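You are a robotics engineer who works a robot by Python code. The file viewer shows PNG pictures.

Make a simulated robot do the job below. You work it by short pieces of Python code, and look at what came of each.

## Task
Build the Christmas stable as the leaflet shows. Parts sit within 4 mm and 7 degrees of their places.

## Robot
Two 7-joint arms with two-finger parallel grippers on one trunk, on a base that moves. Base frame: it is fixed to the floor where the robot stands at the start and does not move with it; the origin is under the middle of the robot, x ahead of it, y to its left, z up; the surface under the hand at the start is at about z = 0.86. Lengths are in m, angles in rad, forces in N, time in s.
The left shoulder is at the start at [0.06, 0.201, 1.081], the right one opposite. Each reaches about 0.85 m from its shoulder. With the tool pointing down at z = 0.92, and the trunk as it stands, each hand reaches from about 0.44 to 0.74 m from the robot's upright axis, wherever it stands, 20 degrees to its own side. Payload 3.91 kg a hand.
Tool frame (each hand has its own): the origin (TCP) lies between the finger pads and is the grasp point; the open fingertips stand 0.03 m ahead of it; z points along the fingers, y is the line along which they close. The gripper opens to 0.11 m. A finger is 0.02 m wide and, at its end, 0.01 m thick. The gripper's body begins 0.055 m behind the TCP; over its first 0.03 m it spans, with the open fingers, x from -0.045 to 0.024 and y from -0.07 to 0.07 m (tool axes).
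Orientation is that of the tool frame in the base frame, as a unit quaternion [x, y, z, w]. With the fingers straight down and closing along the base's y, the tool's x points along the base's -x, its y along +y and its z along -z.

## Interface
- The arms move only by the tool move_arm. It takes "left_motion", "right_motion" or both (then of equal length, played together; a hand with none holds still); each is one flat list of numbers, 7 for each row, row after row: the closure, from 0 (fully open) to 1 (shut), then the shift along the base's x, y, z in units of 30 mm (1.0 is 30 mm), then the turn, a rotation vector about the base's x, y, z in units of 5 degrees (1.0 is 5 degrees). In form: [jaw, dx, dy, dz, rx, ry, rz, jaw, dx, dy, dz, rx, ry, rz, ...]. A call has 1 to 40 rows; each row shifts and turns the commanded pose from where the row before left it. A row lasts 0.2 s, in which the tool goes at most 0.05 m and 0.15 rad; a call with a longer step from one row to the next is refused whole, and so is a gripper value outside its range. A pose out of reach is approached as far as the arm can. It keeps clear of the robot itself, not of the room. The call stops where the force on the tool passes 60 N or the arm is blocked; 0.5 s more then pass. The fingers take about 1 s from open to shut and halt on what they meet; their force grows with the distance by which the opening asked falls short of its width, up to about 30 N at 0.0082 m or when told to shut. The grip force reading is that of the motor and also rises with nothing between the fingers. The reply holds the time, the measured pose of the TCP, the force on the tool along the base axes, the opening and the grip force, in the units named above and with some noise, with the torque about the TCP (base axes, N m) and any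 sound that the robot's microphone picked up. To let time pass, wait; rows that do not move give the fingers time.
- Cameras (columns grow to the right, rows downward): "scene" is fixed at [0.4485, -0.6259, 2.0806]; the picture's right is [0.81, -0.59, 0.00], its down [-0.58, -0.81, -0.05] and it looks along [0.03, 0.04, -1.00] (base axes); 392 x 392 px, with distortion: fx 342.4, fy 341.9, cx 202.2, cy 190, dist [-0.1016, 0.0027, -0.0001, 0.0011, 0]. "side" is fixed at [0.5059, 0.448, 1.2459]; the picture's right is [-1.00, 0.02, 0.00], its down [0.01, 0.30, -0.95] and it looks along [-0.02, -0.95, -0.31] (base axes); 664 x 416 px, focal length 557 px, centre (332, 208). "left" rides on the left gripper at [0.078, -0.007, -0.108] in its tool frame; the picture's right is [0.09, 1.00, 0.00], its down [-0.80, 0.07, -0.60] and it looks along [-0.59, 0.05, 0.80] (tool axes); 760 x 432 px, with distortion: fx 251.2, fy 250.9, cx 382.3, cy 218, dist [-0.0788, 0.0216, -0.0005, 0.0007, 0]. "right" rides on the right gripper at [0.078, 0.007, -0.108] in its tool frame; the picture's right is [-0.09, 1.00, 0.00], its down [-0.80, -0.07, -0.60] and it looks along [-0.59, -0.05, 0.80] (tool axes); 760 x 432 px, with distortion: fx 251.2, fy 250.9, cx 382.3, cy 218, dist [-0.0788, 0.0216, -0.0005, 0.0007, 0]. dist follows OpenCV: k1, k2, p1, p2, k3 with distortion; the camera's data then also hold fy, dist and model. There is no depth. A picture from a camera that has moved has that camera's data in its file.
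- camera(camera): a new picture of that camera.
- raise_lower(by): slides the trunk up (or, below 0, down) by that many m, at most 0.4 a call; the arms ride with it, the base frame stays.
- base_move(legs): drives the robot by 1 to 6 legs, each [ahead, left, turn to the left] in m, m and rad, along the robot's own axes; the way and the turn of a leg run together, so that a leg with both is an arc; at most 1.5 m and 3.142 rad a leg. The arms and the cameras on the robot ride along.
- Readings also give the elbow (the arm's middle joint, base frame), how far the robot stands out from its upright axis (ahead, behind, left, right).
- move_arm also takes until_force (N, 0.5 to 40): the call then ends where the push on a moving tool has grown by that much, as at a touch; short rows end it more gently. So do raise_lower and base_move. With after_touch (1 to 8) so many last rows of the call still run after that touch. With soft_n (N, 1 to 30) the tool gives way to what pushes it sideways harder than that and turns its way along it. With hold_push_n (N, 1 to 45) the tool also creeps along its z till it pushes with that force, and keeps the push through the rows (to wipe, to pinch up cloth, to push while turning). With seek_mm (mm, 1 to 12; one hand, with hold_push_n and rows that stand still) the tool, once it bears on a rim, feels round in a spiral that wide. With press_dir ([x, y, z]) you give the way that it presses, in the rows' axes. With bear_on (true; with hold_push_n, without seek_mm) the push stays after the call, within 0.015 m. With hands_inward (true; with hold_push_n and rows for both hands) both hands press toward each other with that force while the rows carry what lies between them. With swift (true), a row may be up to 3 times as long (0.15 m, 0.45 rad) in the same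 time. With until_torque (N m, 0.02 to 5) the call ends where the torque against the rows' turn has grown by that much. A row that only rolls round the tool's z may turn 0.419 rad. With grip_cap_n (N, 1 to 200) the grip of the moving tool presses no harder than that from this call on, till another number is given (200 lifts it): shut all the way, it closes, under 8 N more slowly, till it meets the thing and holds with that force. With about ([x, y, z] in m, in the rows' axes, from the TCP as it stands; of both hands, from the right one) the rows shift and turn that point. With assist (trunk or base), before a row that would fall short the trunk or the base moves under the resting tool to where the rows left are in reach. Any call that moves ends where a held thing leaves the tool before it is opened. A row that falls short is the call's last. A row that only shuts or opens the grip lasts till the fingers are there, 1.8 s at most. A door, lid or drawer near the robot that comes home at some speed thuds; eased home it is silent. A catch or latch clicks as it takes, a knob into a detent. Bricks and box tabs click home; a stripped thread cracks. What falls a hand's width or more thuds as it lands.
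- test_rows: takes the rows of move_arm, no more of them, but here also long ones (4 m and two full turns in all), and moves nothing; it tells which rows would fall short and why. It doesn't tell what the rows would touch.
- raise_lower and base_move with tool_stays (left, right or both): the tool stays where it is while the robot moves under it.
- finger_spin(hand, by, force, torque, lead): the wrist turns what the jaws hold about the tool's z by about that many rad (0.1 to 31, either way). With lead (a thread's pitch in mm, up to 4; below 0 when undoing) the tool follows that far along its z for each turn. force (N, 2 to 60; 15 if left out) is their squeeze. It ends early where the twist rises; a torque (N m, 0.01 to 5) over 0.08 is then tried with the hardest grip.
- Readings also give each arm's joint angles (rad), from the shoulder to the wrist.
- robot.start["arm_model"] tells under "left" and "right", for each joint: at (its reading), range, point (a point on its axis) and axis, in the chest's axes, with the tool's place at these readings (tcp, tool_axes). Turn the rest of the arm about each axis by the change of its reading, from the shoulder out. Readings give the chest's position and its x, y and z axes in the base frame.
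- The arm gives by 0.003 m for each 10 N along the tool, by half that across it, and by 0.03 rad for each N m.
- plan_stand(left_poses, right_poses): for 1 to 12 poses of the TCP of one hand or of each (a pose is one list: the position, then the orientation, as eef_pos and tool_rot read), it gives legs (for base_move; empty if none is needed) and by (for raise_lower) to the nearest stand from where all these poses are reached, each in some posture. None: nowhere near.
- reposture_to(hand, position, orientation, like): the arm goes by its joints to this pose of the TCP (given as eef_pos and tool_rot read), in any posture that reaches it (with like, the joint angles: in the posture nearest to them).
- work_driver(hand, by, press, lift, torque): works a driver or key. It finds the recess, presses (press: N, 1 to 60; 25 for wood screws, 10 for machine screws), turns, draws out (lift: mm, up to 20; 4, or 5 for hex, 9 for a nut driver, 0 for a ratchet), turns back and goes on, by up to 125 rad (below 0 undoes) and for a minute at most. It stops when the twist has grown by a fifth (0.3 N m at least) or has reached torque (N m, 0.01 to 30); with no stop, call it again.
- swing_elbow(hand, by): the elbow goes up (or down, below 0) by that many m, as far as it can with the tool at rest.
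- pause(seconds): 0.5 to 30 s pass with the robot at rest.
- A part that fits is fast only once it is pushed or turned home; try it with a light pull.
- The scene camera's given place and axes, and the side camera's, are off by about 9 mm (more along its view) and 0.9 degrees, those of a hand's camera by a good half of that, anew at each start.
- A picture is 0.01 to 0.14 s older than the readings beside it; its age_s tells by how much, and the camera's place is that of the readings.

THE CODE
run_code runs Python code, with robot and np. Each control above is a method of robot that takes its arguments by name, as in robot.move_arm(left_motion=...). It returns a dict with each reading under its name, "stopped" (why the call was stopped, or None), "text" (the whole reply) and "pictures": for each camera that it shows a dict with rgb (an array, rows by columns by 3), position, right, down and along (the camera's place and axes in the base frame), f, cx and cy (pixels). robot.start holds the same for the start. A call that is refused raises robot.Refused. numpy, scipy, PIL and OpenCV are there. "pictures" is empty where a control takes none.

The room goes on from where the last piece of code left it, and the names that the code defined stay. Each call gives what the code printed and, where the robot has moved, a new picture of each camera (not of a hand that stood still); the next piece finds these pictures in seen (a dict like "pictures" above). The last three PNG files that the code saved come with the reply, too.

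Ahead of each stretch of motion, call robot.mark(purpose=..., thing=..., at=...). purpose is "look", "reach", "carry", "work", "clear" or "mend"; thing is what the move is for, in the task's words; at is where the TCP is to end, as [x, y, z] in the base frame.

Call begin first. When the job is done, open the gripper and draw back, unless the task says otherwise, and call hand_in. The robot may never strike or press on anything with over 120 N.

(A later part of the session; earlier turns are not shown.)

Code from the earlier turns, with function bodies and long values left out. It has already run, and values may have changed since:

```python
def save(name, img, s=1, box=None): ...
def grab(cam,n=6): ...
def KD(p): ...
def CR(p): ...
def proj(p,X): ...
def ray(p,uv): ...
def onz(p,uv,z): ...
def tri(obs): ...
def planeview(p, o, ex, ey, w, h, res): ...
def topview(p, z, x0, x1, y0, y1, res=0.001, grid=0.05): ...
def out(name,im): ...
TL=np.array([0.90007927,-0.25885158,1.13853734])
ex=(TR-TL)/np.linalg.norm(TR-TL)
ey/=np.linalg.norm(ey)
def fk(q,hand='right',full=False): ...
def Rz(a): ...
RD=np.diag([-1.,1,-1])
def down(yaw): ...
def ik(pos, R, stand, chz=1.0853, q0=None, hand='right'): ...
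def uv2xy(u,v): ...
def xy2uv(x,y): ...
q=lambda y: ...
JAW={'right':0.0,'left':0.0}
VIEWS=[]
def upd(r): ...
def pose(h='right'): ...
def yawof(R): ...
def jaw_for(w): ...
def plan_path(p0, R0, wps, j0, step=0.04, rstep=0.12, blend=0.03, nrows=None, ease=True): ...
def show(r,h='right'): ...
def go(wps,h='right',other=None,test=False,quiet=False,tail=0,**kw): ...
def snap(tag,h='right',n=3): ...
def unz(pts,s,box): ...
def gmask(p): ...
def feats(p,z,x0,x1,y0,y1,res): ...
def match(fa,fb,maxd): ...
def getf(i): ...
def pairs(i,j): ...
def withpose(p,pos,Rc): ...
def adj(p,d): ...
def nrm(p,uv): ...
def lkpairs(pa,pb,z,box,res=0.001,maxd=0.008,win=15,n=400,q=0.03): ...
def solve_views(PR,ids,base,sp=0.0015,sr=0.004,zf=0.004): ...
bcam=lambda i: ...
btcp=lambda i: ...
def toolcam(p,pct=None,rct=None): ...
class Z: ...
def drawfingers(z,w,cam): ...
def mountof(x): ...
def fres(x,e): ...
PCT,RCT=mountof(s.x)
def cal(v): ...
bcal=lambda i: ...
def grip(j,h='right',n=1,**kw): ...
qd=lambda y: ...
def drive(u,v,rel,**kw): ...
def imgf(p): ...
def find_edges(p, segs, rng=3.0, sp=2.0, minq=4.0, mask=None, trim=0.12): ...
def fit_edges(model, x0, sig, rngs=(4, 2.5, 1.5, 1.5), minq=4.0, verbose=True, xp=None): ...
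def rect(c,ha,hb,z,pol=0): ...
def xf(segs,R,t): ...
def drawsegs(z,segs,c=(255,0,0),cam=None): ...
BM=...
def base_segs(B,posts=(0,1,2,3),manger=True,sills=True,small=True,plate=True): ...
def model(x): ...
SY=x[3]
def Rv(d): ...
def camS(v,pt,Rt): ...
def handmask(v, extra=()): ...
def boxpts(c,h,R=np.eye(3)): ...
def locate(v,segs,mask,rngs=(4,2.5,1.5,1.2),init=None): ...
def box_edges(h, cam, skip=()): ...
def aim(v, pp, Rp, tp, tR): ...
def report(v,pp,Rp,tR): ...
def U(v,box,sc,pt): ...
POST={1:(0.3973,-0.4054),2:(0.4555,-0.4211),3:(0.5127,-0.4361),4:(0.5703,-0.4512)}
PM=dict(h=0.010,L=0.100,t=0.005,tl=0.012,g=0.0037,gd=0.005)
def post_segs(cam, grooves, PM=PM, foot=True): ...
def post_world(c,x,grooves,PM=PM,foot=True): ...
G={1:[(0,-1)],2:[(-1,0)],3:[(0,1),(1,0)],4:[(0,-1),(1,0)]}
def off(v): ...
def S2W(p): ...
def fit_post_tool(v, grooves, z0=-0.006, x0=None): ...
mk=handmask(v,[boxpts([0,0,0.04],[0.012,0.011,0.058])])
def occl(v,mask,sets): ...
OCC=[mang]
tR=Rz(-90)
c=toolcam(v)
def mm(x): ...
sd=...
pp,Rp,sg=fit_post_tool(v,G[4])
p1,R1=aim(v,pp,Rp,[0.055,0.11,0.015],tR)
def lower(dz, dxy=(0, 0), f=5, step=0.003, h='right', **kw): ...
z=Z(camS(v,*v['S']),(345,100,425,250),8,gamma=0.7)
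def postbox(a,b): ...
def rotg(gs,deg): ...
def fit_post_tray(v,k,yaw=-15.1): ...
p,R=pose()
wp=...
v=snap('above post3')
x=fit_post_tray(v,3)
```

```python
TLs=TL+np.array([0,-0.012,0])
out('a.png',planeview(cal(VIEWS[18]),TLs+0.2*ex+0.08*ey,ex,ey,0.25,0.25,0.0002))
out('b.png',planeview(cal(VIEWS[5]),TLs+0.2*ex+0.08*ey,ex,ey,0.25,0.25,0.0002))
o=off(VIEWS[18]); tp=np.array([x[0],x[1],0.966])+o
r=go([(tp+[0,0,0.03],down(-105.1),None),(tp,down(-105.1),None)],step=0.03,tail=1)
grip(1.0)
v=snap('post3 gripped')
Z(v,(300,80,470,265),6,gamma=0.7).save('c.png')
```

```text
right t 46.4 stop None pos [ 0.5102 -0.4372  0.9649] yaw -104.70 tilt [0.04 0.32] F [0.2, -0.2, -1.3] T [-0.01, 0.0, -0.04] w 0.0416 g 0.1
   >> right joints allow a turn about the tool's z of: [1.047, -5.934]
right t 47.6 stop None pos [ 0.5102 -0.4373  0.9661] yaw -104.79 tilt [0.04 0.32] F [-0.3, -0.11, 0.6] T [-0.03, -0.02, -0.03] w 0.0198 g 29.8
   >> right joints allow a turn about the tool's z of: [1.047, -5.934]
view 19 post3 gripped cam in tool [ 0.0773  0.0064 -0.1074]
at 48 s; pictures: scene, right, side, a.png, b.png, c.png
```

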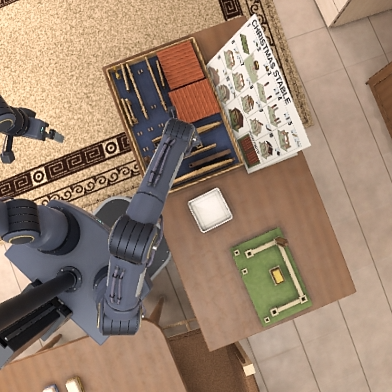

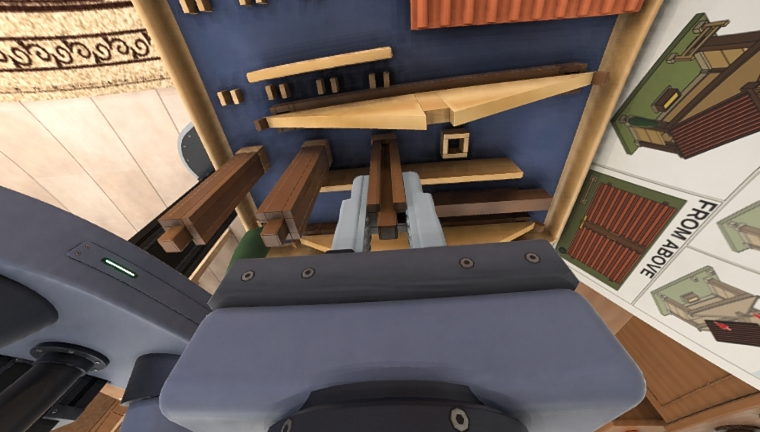

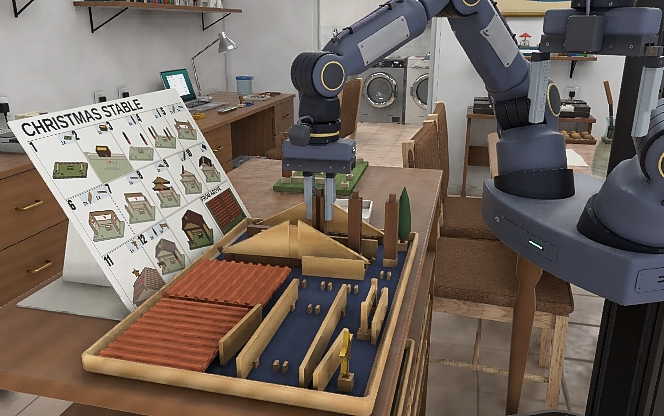

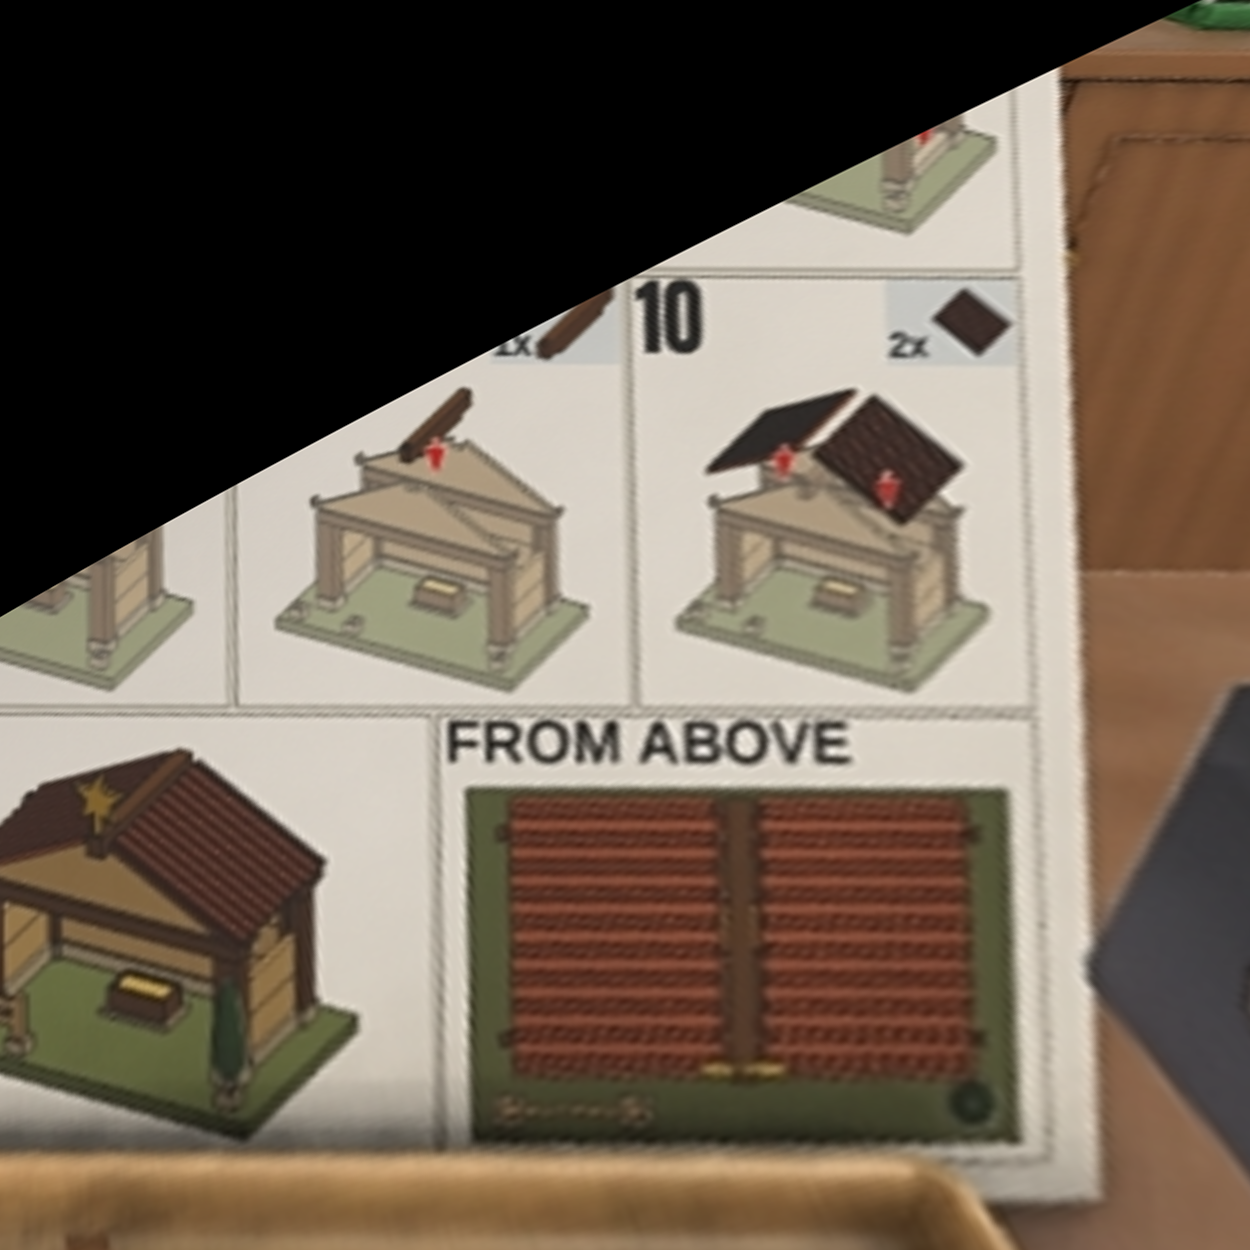

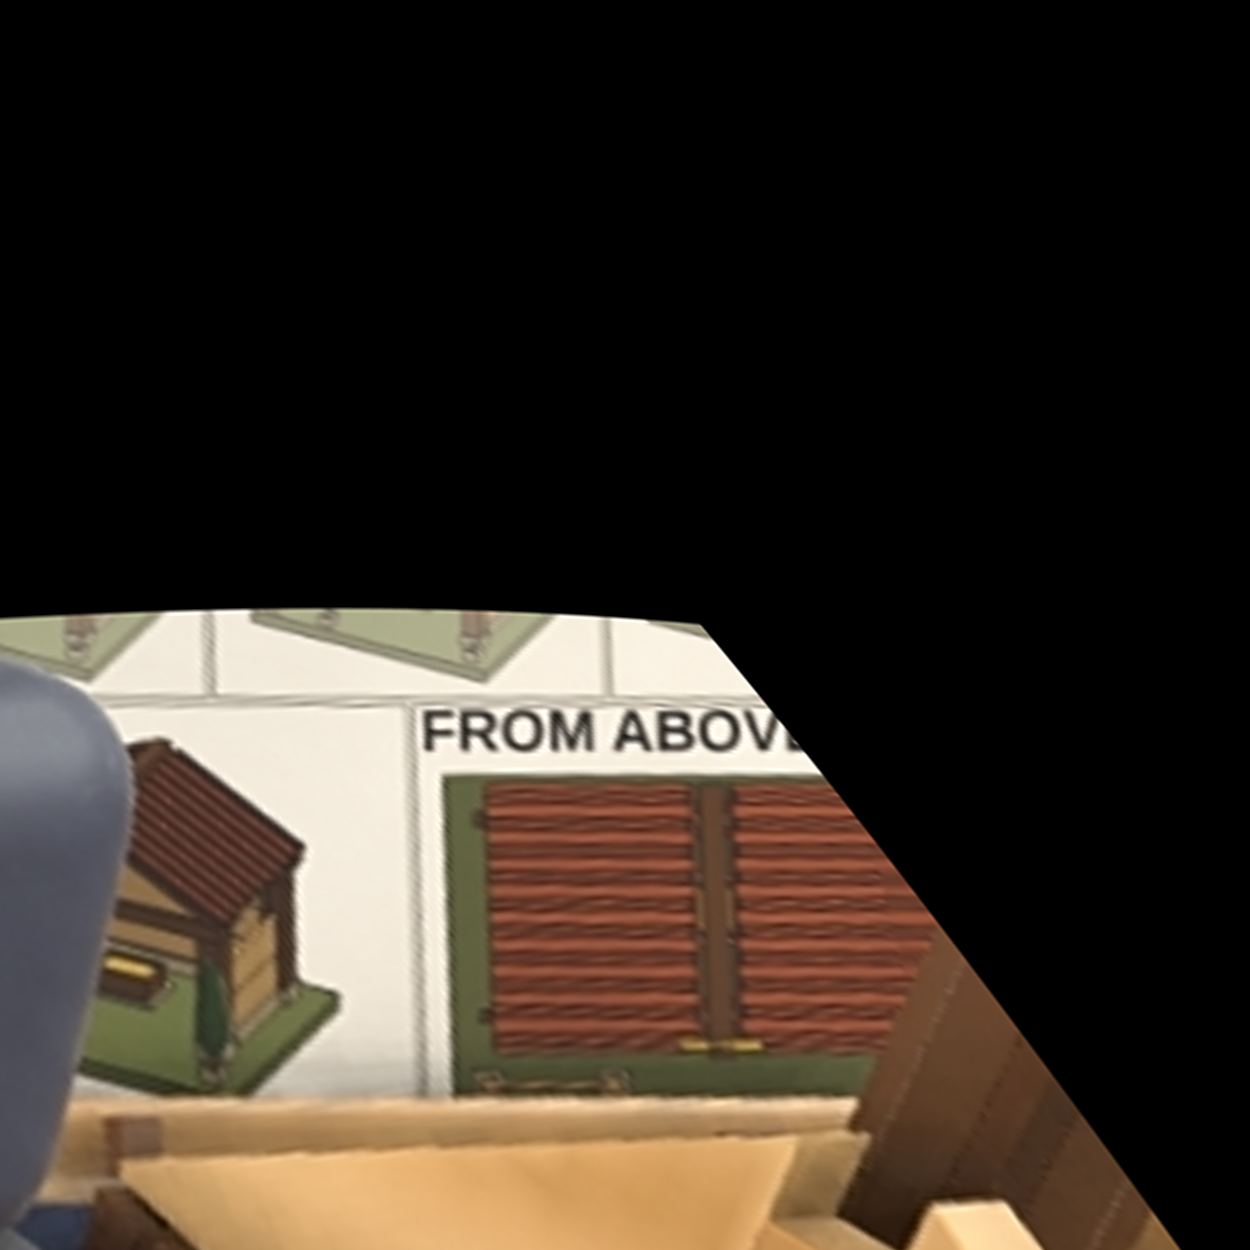

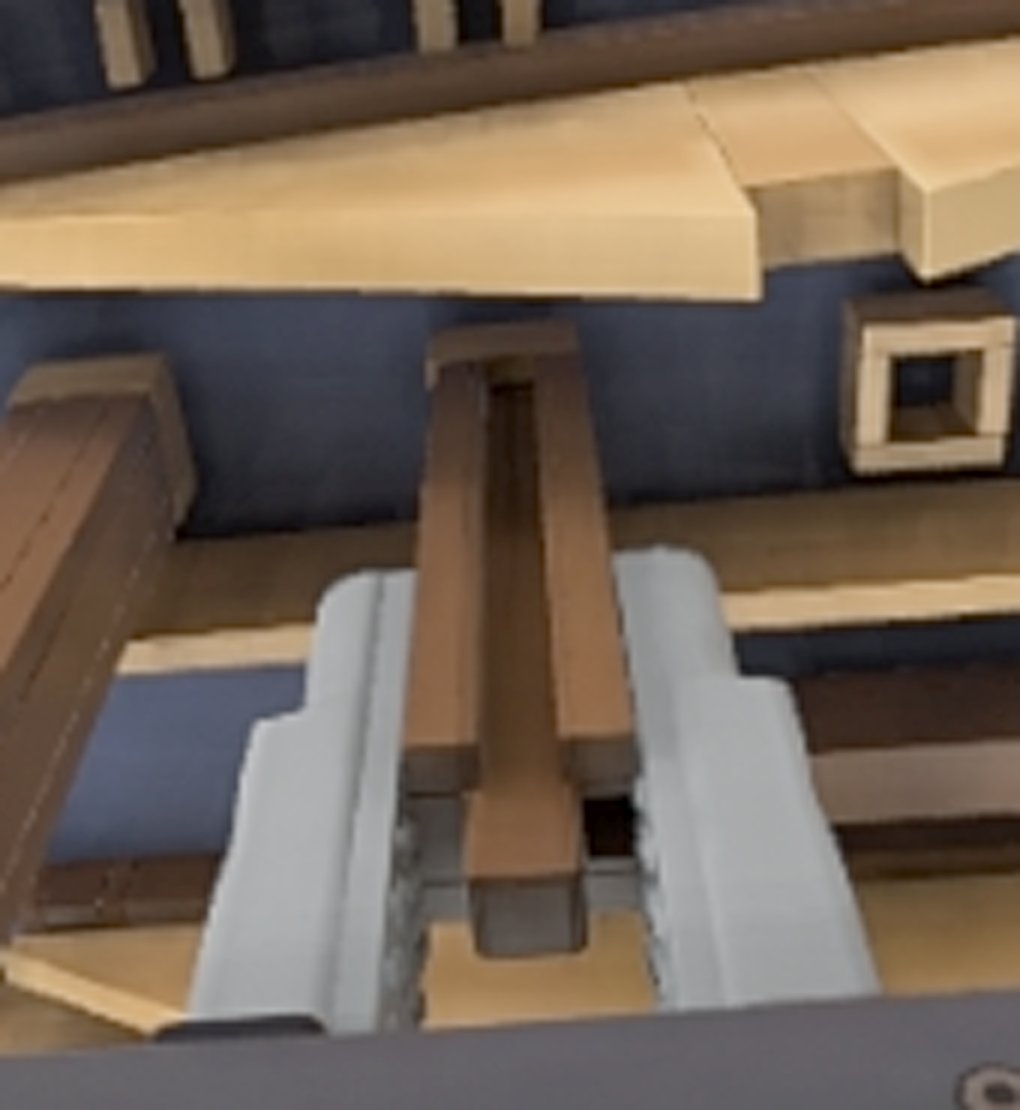

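```python
def carry_post(ab,yaw,mid,hz=0.022):
    p,R=pose(); W=S2W([*ab,0]); y0=yawof(R)
    wp=[([p[0],p[1],p[2]+0.03],None,None),([p[0],p[1],1.068],None,None)]+[([m[0],m[1],m[2]],down(m[3]),None) for m in mid]+[([W[0],W[1],W[2]+0.092+hz+0.02],down(yaw),None),([W[0],W[1],W[2]+0.092+hz],down(yaw),None)]
    t=go(wp,test=True)
    assert 'every row' in t['text']
    return go(wp,step=0.045,blend=0.03,tail=2)
def look_post(tag,gs,init=None,fit=True,segs=None):
    global pp,Rp,sg,mk
    v=snap(tag)
    if fit: pp,Rp,sg=fit_post_tool(v,gs)
    mk=handmask(v,[boxpts([0,0,0.04],[0.012,0.011,0.058])])
    locate(v,segs or base_segs(BM,manger=False),occl(v,mk,OCC),init=init,rngs=(5,3,2,1.5,1.2)); P,e=report(v,pp,Rp,tR)
    z=Z(camS(v,*v['S']),(130,0,680,265),2.7,gamma=0.8); drawsegs(z,base_segs(BM)); drawsegs(z,sg,(0,255,255),toolcam(v)).save('a.png')
    z=Z(camS(v,*v['S']),(345,100,425,250),7,gamma=0.7); drawsegs(z,base_segs(BM)); drawsegs(z,sg,(0,255,255),toolcam(v)).save('b.png')
    return v,P,e
W=S2W([0.055,-0.11,0])
robot.mark(purpose='carry',thing='back right post',at=[float(W[0]),float(W[1]),0.978])
carry_post((0.055,-0.11),SY,[(0.51,-0.62,1.068,-75),(0.52,-0.95,1.04,-25)])
tR=np.eye(3)
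v,P,e=look_post('post BR high',[(-1,0),(0,1)])
```

```text
22 rows: every row is in reach
right t 52.9 stop None pos [ 0.5432 -1.0955  0.9987] yaw -12.63 tilt [0.03 0.23] F [0.22, -0.26, -0.17] T [0.0, -0.03, 0.01] w 0.0198 g 30.0
   >> right joints allow a turn about the tool's z of: [3.665, -2.793]
view 20 post BR high cam in tool [ 0.0763  0.0068 -0.1088]
n 132 med 0.30 in 0.82
post top [ 0.6121  0.1877 -6.2105] rot [0.4015 0.1865 0.0056] foot [ 0.9318 -0.5004 91.9865] sd [0.3203 0.0575 0.4575] [0.0717 0.1597 0.1631]
n 347 med 0.19 in 0.99
tool in S [  55.6482 -109.9815  113.5879] yaw 0.06 tilt [0.1043 0.3486] corr [ 1.3 -0.7  0.4] [ 0.19  0.15 -0.08] sd [0.26 0.15 0.22]
part in S [  54.16 -110.32   21.61] rot err [-0.3   0.53  0.06]
at 53 s; pictures: scene, right, side, a.png, b.png
```

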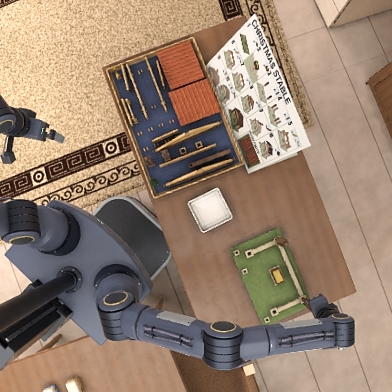

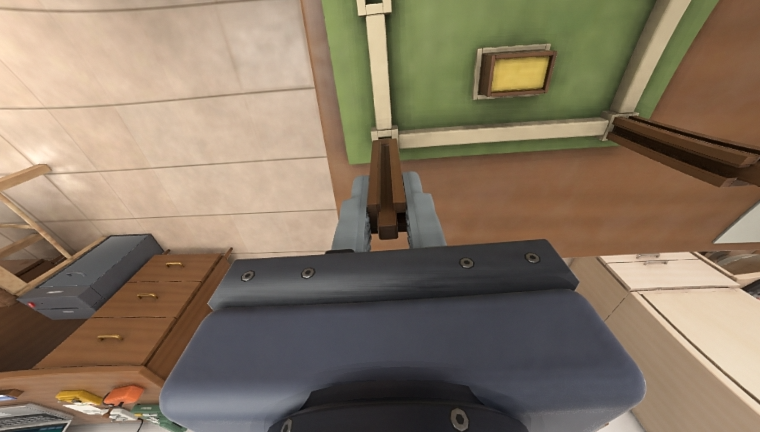

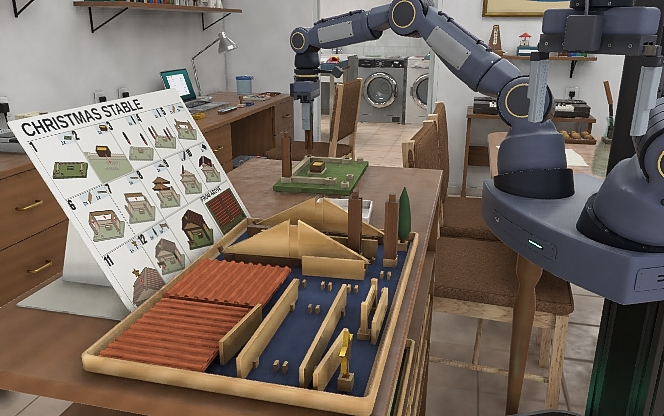

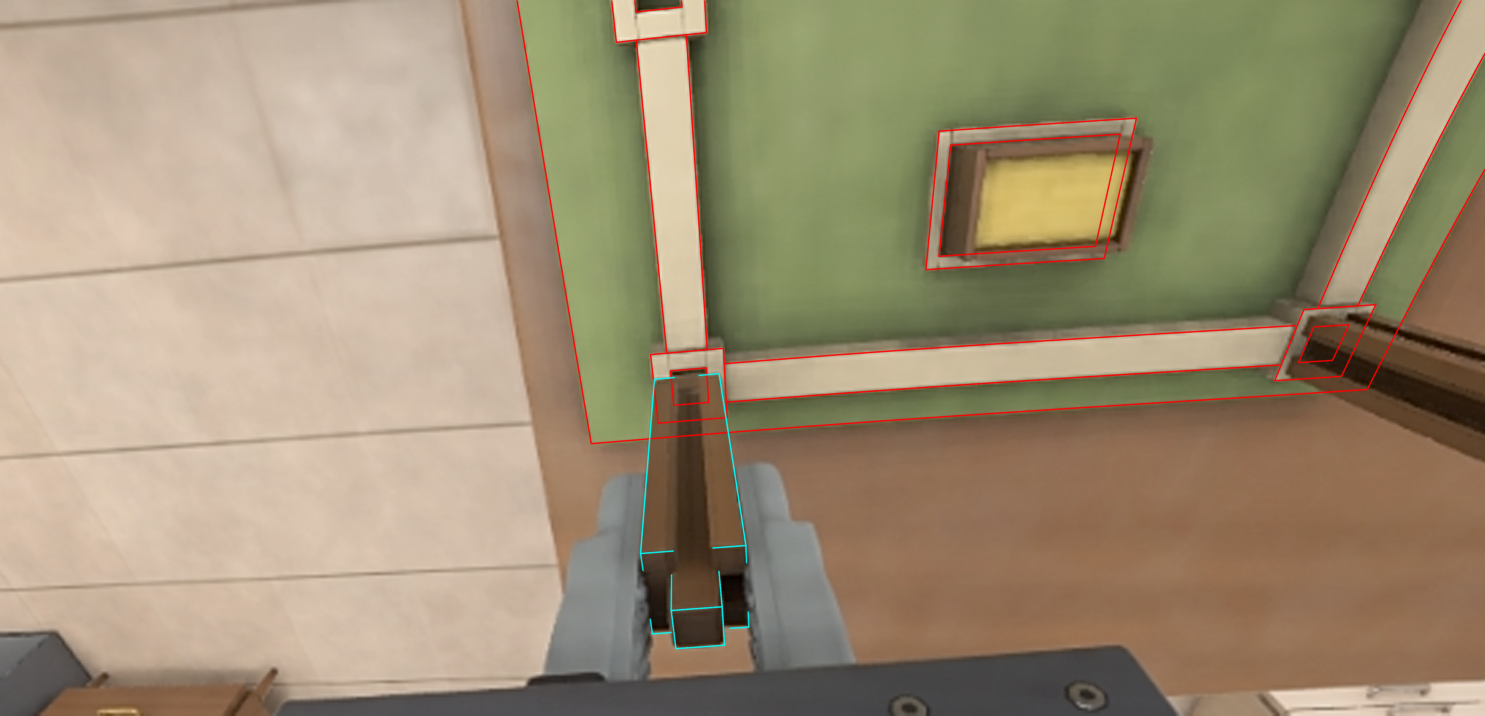

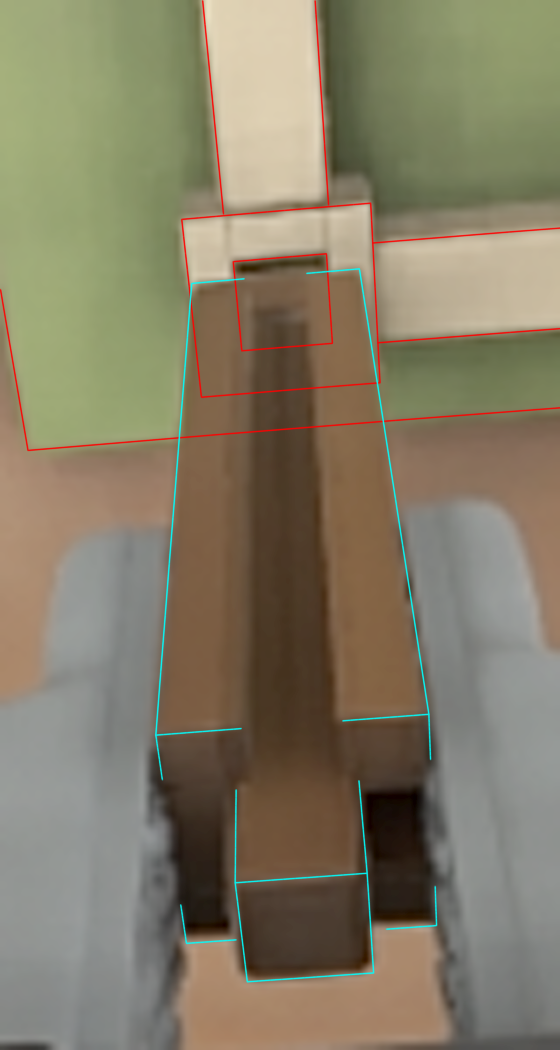

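```python
def insert_post(v,ab,gs,name):
    p1,R1=aim(v,pp,Rp,[*ab,0.0155],tR)
    go([(p1,R1,None)],step=0.005,tail=1,ease=False)
    v,P,e=look_post(name+' hover',gs,init=v['dS'],fit=False)
    d=np.array(ab)-P[:2]
    if np.abs(d).max()>0.0016: print('too far off'); return v
    lower(P[2]+0.004,d*0.8,f=6)
    v,P,e=look_post(name+' down',gs,init=v['dS'],fit=False)
    return v
pp[1]=-0.00035
v=insert_post(v,(0.055,-0.11),[(-1,0),(0,1)],'post BR')
```

```text
right t 53.8 stop None pos [ 0.5441 -1.0962  0.9916] yaw -12.74 tilt [ 0.19 -0.37] F [0.5, 0.5, -0.8] T [0.0, 0.0, 0.02] w 0.0198 g 29.8
   >> right joints allow a turn about the tool's z of: [3.665, -2.793]
view 21 post BR hover cam in tool [ 0.0766  0.0048 -0.1101]
n 335 med 0.19 in 0.98
tool in S [  55.5678 -110.1211  107.271 ] yaw 0.06 tilt [ 0.4069 -0.2188] corr [0.3 0.7 0.5] [0.19 0.22 0.  ] sd [0.26 0.14 0.21]
part in S [  54.99 -109.82   15.28] rot err [ 0.01 -0.03  0.05]
right t 56.2 stop stopped in row 8 (right hand): the force on the tool changed by as much as was asked; the commanded pose now lies on the row's line, as far along as the tool got pos [ 0.5437 -1.0975  0.9767] yaw -13.10 tilt [ 0.04 -0.7 ] F [-0.9, 0.0, 1.0] T [-0.09, 0.07, 0.0] w 0.0198 g 30.2
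   >> right joints allow a turn about the tool's z of: [3.665, -2.793]
   >> stopped in row 8 (right hand): the force on the tool changed by as much as was asked; the commanded pose now lies on the row's line, as far along as the tool got
sank 14.9 mm
view 22 post BR down cam in tool [ 0.0771  0.0067 -0.1077]
n 309 med 0.19 in 0.94
tool in S [  55.6534 -109.9967   91.071 ] yaw -0.37 tilt [ 0.2732 -0.5116] corr [0.8 1.2 0.4] [ 0.15  0.17 -0.06] sd [0.22 0.12 0.2 ]
part in S [  55.54 -109.9    -0.92] rot err [-0.13 -0.32 -0.37]
at 56 s; pictures: scene, right, side, a.png, b.png
```

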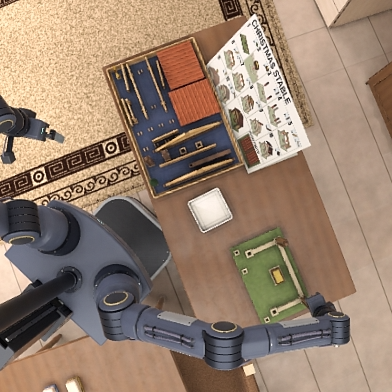

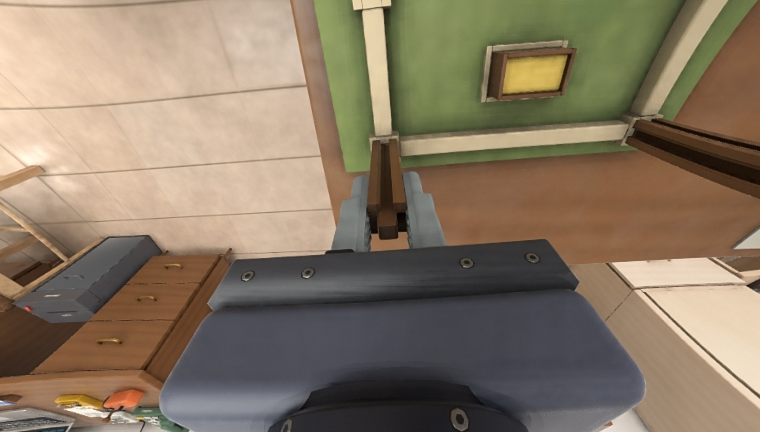

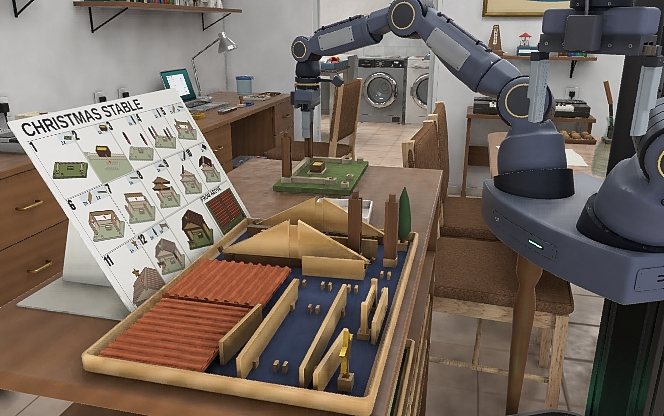

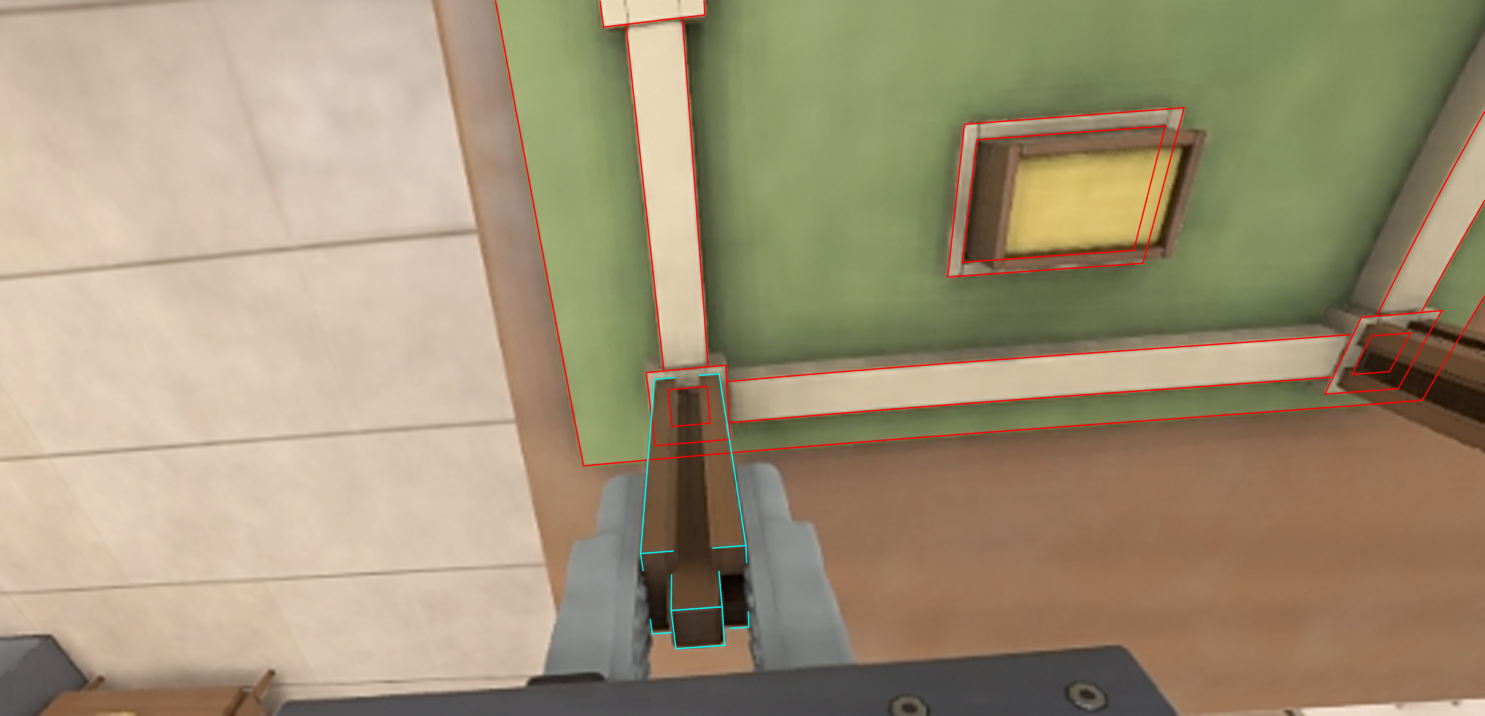

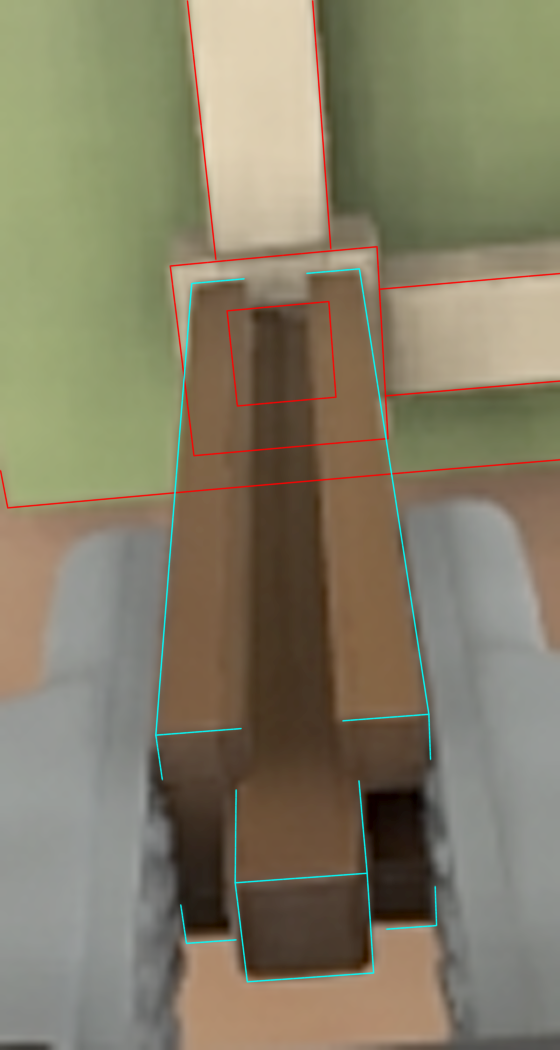

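```python
TREE,res=tri([(cal(VIEWS[18]),(252.5,252.5)),(cal(VIEWS[7]),(33,48.5))]); print(TREE,res)
assert TREE[2]<1.0
OCC.append(postbox(0.055,-0.11))
p,R=pose()
robot.mark(purpose='clear',thing='back right post',at=[float(p[0]),float(p[1]),1.04])
grip(jaw_for(0.042))
wp=[([p[0],p[1],1.02],None,None),([p[0]-0.02,p[1]+0.02,1.05],None,None),([0.42,-0.55,1.055],down(-15.1),None),([*POST[1],1.04],down(-15.1),None)]
go(wp,test=True)
robot.mark(purpose='reach',thing='front right post',at=[*POST[1],0.966])
r=go(wp,step=0.045,blend=0.025,tail=1)
v=snap('above post1')
def fit_post_tray(v,k,yaw=-15.1):
    c=cal(v); imgf(c); mk=handmask(v)
    mm=lambda x:[(c,post_world(c,x,G[k],foot=False),mk)]
    x,sd=fit_edges(mm,[*POST[k],0.9722,yaw,0,0],[0.003,0.003,0.0007,1.5,0.008,0.008],minq=2,rngs=(6,4,3,2,1.5,1.2)); print(x,sd[:3]*1000)
    u=proj(c,x[:3]).astype(int); drawsegs(Z(c,(u[0]-60,max(0,u[1]-80),u[0]+60,u[1]+50),7,gamma=0.7),mm(x)[0][1]).save('a.png')
    return x
x=fit_post_tray(v,1)
```

```text
[ 0.3688 -0.4684  0.9797] [array([ 0.1, -0.4]), array([-1.1, -0.2])]
right t 56.9 stop None pos [ 0.5438 -1.0954  0.9765] yaw -13.10 tilt [ 0.05 -0.58] F [-0.08, -0.5, -0.08] T [-0.02, 0.04, -0.02] w 0.0417 g 0.1
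   >> right joints allow a turn about the tool's z of: [3.665, -2.793]
22 rows: every row is in reach
right t 61.9 stop None pos [ 0.4002 -0.4067  1.0411] yaw -14.82 tilt [ 0.23 -0.03] F [0.1, 0.4, 0.0] T [0.01, 0.03, 0.01] w 0.0417 g 0.1
   >> right joints allow a turn about the tool's z of: [2.618, -4.712]
view 23 above post1 cam in tool [ 0.0781  0.006  -0.1074]
n 85 med 0.16 in 0.89
[  0.3978  -0.405    0.9728 -14.9739  -0.0037   0.0078] [0.2401 0.1217 0.5957]
at 62 s; pictures: scene, right, side, a.png
```

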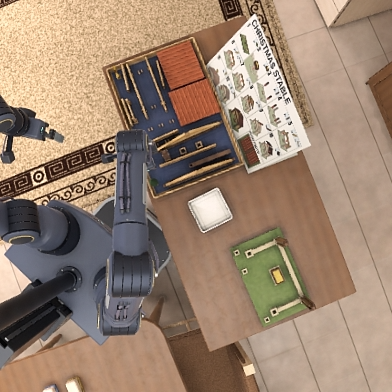

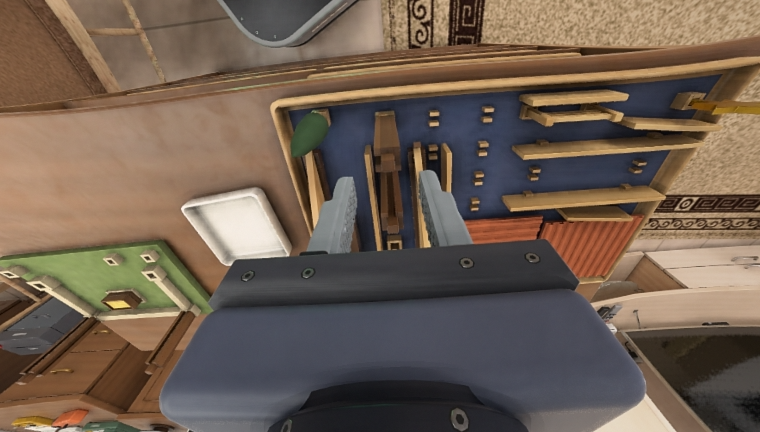

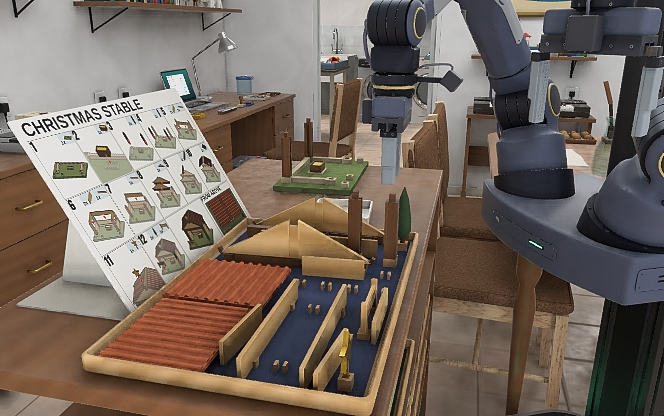

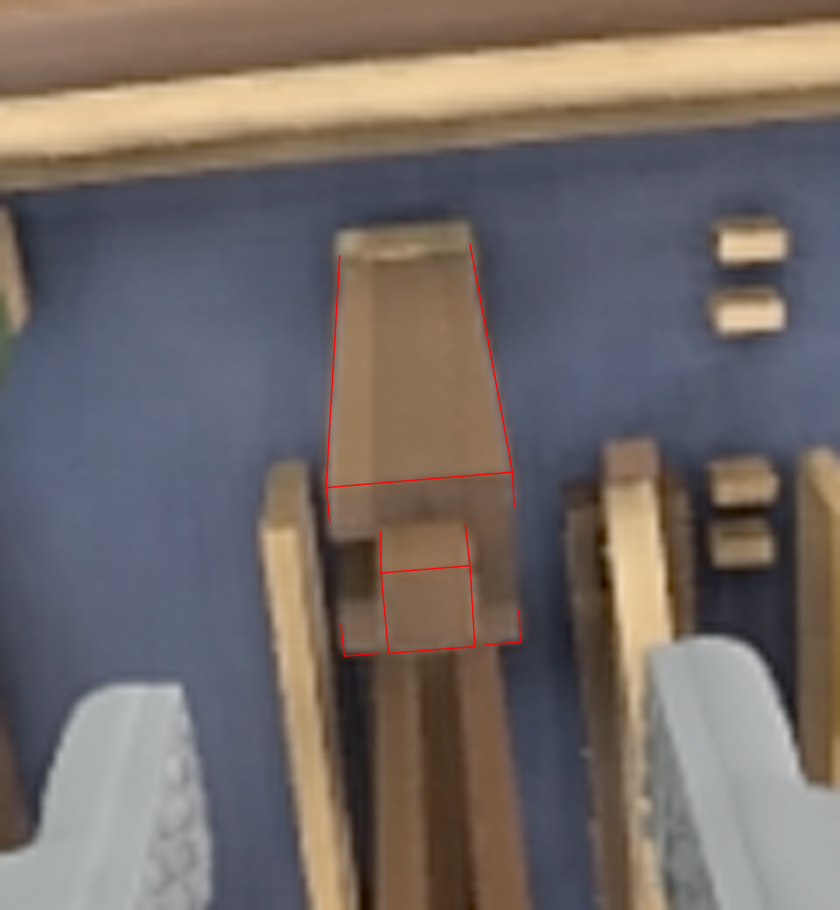

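```python
def pick_post(x,yaw,name):
    o=off(VIEWS[-1]); tp=np.array([x[0],x[1],0.966])+o
    go([(tp+[0,0,0.03],down(yaw),None),(tp,down(yaw),None)],step=0.03,tail=1)
    r=grip(1.0); assert abs(r['right_gripper_width']-0.0197)<0.001
    return snap(name+' gripped')
def carry_post(ab,yaw,mid,hz=0.022,zl=1.068):
    p,R=pose(); W=S2W([*ab,0])
    wp=[([p[0],p[1],p[2]+0.03],None,None),([p[0],p[1],zl],None,None)]+[([m[0],m[1],m[2]],down(m[3]),None) for m in mid]+[([W[0],W[1],W[2]+0.092+hz+0.02],down(yaw),None),([W[0],W[1],W[2]+0.092+hz],down(yaw),None)]
    t=go(wp,test=True)
    assert 'every row' in t['text']
    return go(wp,step=0.045,blend=0.03,tail=2)
pick_post(x,-15.1,'post1')
W=S2W([-0.055,-0.11,0])
robot.mark(purpose='carry',thing='front right post',at=[float(W[0]),float(W[1]),0.978])
carry_post((-0.055,-0.11),SY+90,[(0.42,-0.58,1.10,10),(0.43,-0.98,1.05,72)],zl=1.11)
tR=Rz(90)
v,P,e=look_post('post FR high',[(0,-1)])
```

```text
right t 63.3 stop None pos [ 0.3972 -0.4047  0.9647] yaw -15.17 tilt [0.14 0.21] F [0.7, 0.9, 0.1] T [-0.01, 0.0, -0.02] w 0.0417 g 0.1
   >> right joints allow a turn about the tool's z of: [2.618, -4.712]
right t 64.5 stop None pos [ 0.3959 -0.4033  0.9666] yaw -15.17 tilt [0.14 0.21] F [0.27, 0.66, 1.0] T [0.09, -0.04, 0.0] w 0.0195 g 30.1
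   >> right joints allow a turn about the tool's z of: [2.618, -4.712]
view 24 post1 gripped cam in tool [ 0.0771  0.0047 -0.1082]
23 rows: every row is in reach
right t 69.8 stop None pos [ 0.4373 -1.0736  0.9978] yaw 76.93 tilt [ 0.16 -0.02] F [0.05, -0.04, -0.33] T [0.02, -0.01, 0.0] w 0.0195 g 30.4
   >> right joints allow a turn about the tool's z of: [5.585, -1.047]
view 25 post FR high cam in tool [ 0.0775  0.0064 -0.1083]
n 127 med 0.22 in 0.91
post top [-1.9108 -0.4111 -4.2424] rot [-0.0895  0.8558 -0.0597] foot [-0.4441 -0.2584 93.9465] sd [0.316  0.0689 0.4368] [0.0799 0.1442 0.1648]
n 204 med 0.10 in 1.00
tool in S [ -52.0655 -112.721   111.5592] yaw 89.64 tilt [0.081  0.1564] corr [ 2.2 -1.7 -0.5] [-0.06  0.17 -0.06] sd [0.41 0.38 0.35]
part in S [ -52.06 -112.15   17.61] rot err [-0.77  0.25 -0.3 ]
at 70 s; pictures: scene, right, side, a.png, b.png
```

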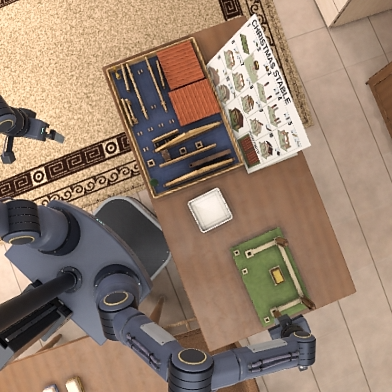

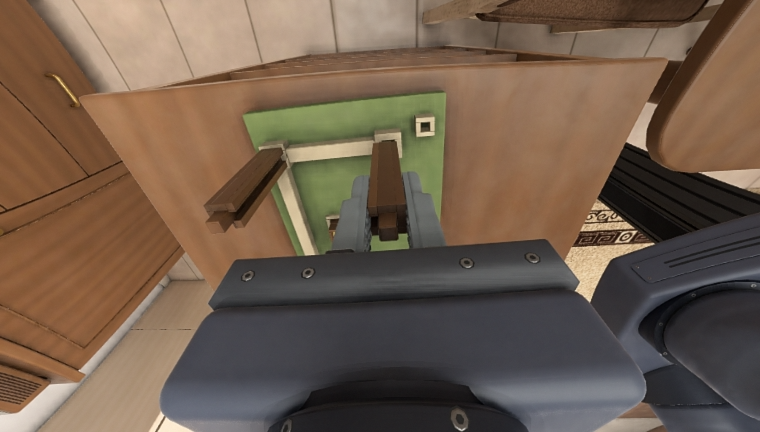

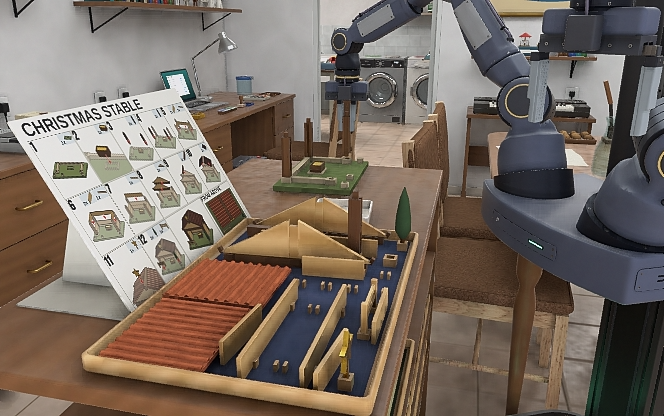

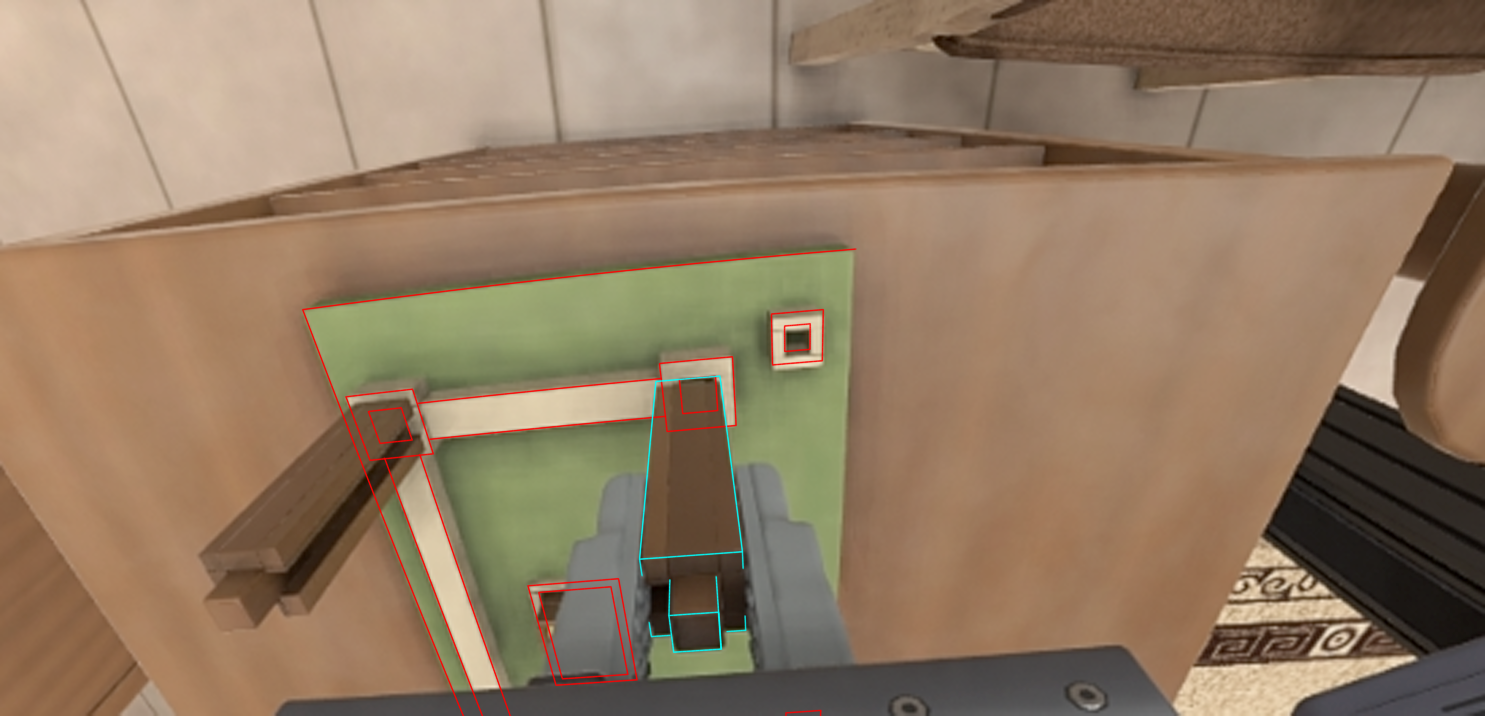

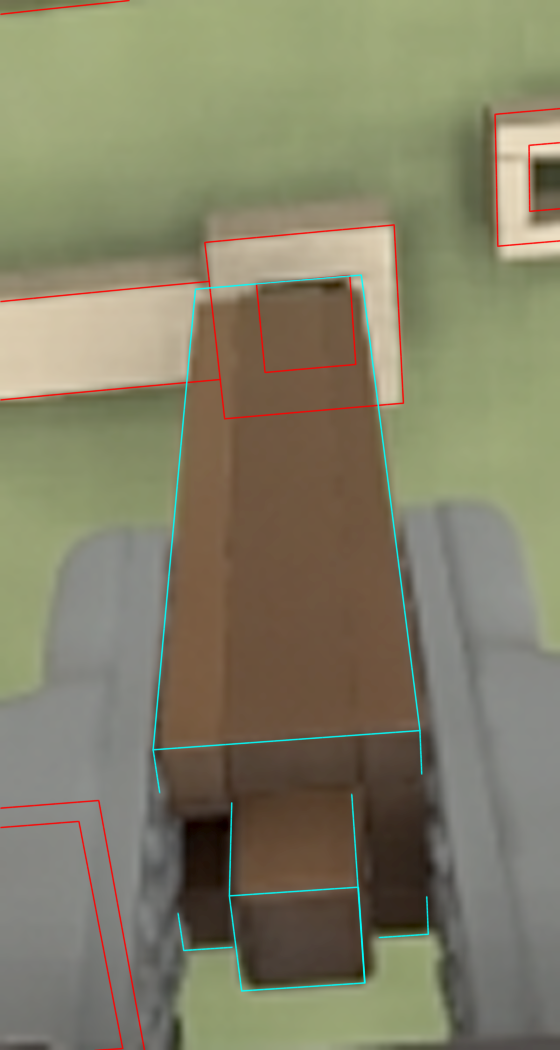

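```python
def fit_post_tool(v,grooves,z0=-0.0055,x0=None,rngs=(3,2,1.5,1.2)):
    imgf(v)
    def P(x): return x[:3],Rv(x[3:6])@RD
    def mk_(foot):
        def mm(x):
            t,R=P(x); return [(toolcam(v),xf(post_segs(R.T@(PCT-t),grooves,foot=foot),R,t),None)]
        return mm
    sig=[0.002,0.0005,0.0015,0.003,0.008,0.003]; xp=[0,0,z0,0,0,0]
    x,sd=fit_edges(mk_(False),xp,[0.002,0.0005,0.0015,0.003,0.002,0.003],minq=2.5,rngs=rngs,xp=xp,verbose=False)
    x,sd=fit_edges(mk_(True),x,sig,minq=2.5,rngs=(1.5,1.2,1.2),xp=xp)
    t,R=P(x); foot=t+R@np.array([0,0,-PM['L']])
    print('post top',t*1000,'rot',np.degrees(x[3:]),'foot',foot*1000)
    return foot,R,mk_(True)(x)[0][1]
pp,Rp,sg=fit_post_tool(v,[(0,-1)]); P,e=report(v,pp,Rp,tR)
drawsegs(Z(toolcam(v),(345,100,425,250),7,gamma=0.7),sg,(0,255,255)).save('c.png')
assert pp[0]<-0.0015
BM['tb']=-0.125
v=insert_post(v,(-0.055,-0.11),[(0,-1)],'post FR')
```

```text
n 130 med 0.23 in 0.91
post top [-1.7399 -0.366  -4.4704] rot [-0.0505  0.7423 -0.0608] foot [-0.4677 -0.2801 93.7213]
part in S [ -52.04 -112.12   17.84] rot err [-0.66  0.21 -0.3 ]
Traceback (most recent call last):
  File "code39", line 17, in <module>
    assert pp[0]<-0.0015
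           ^^^^^^^^^^^^^
AssertionError
at 70 s; pictures: c.png
```

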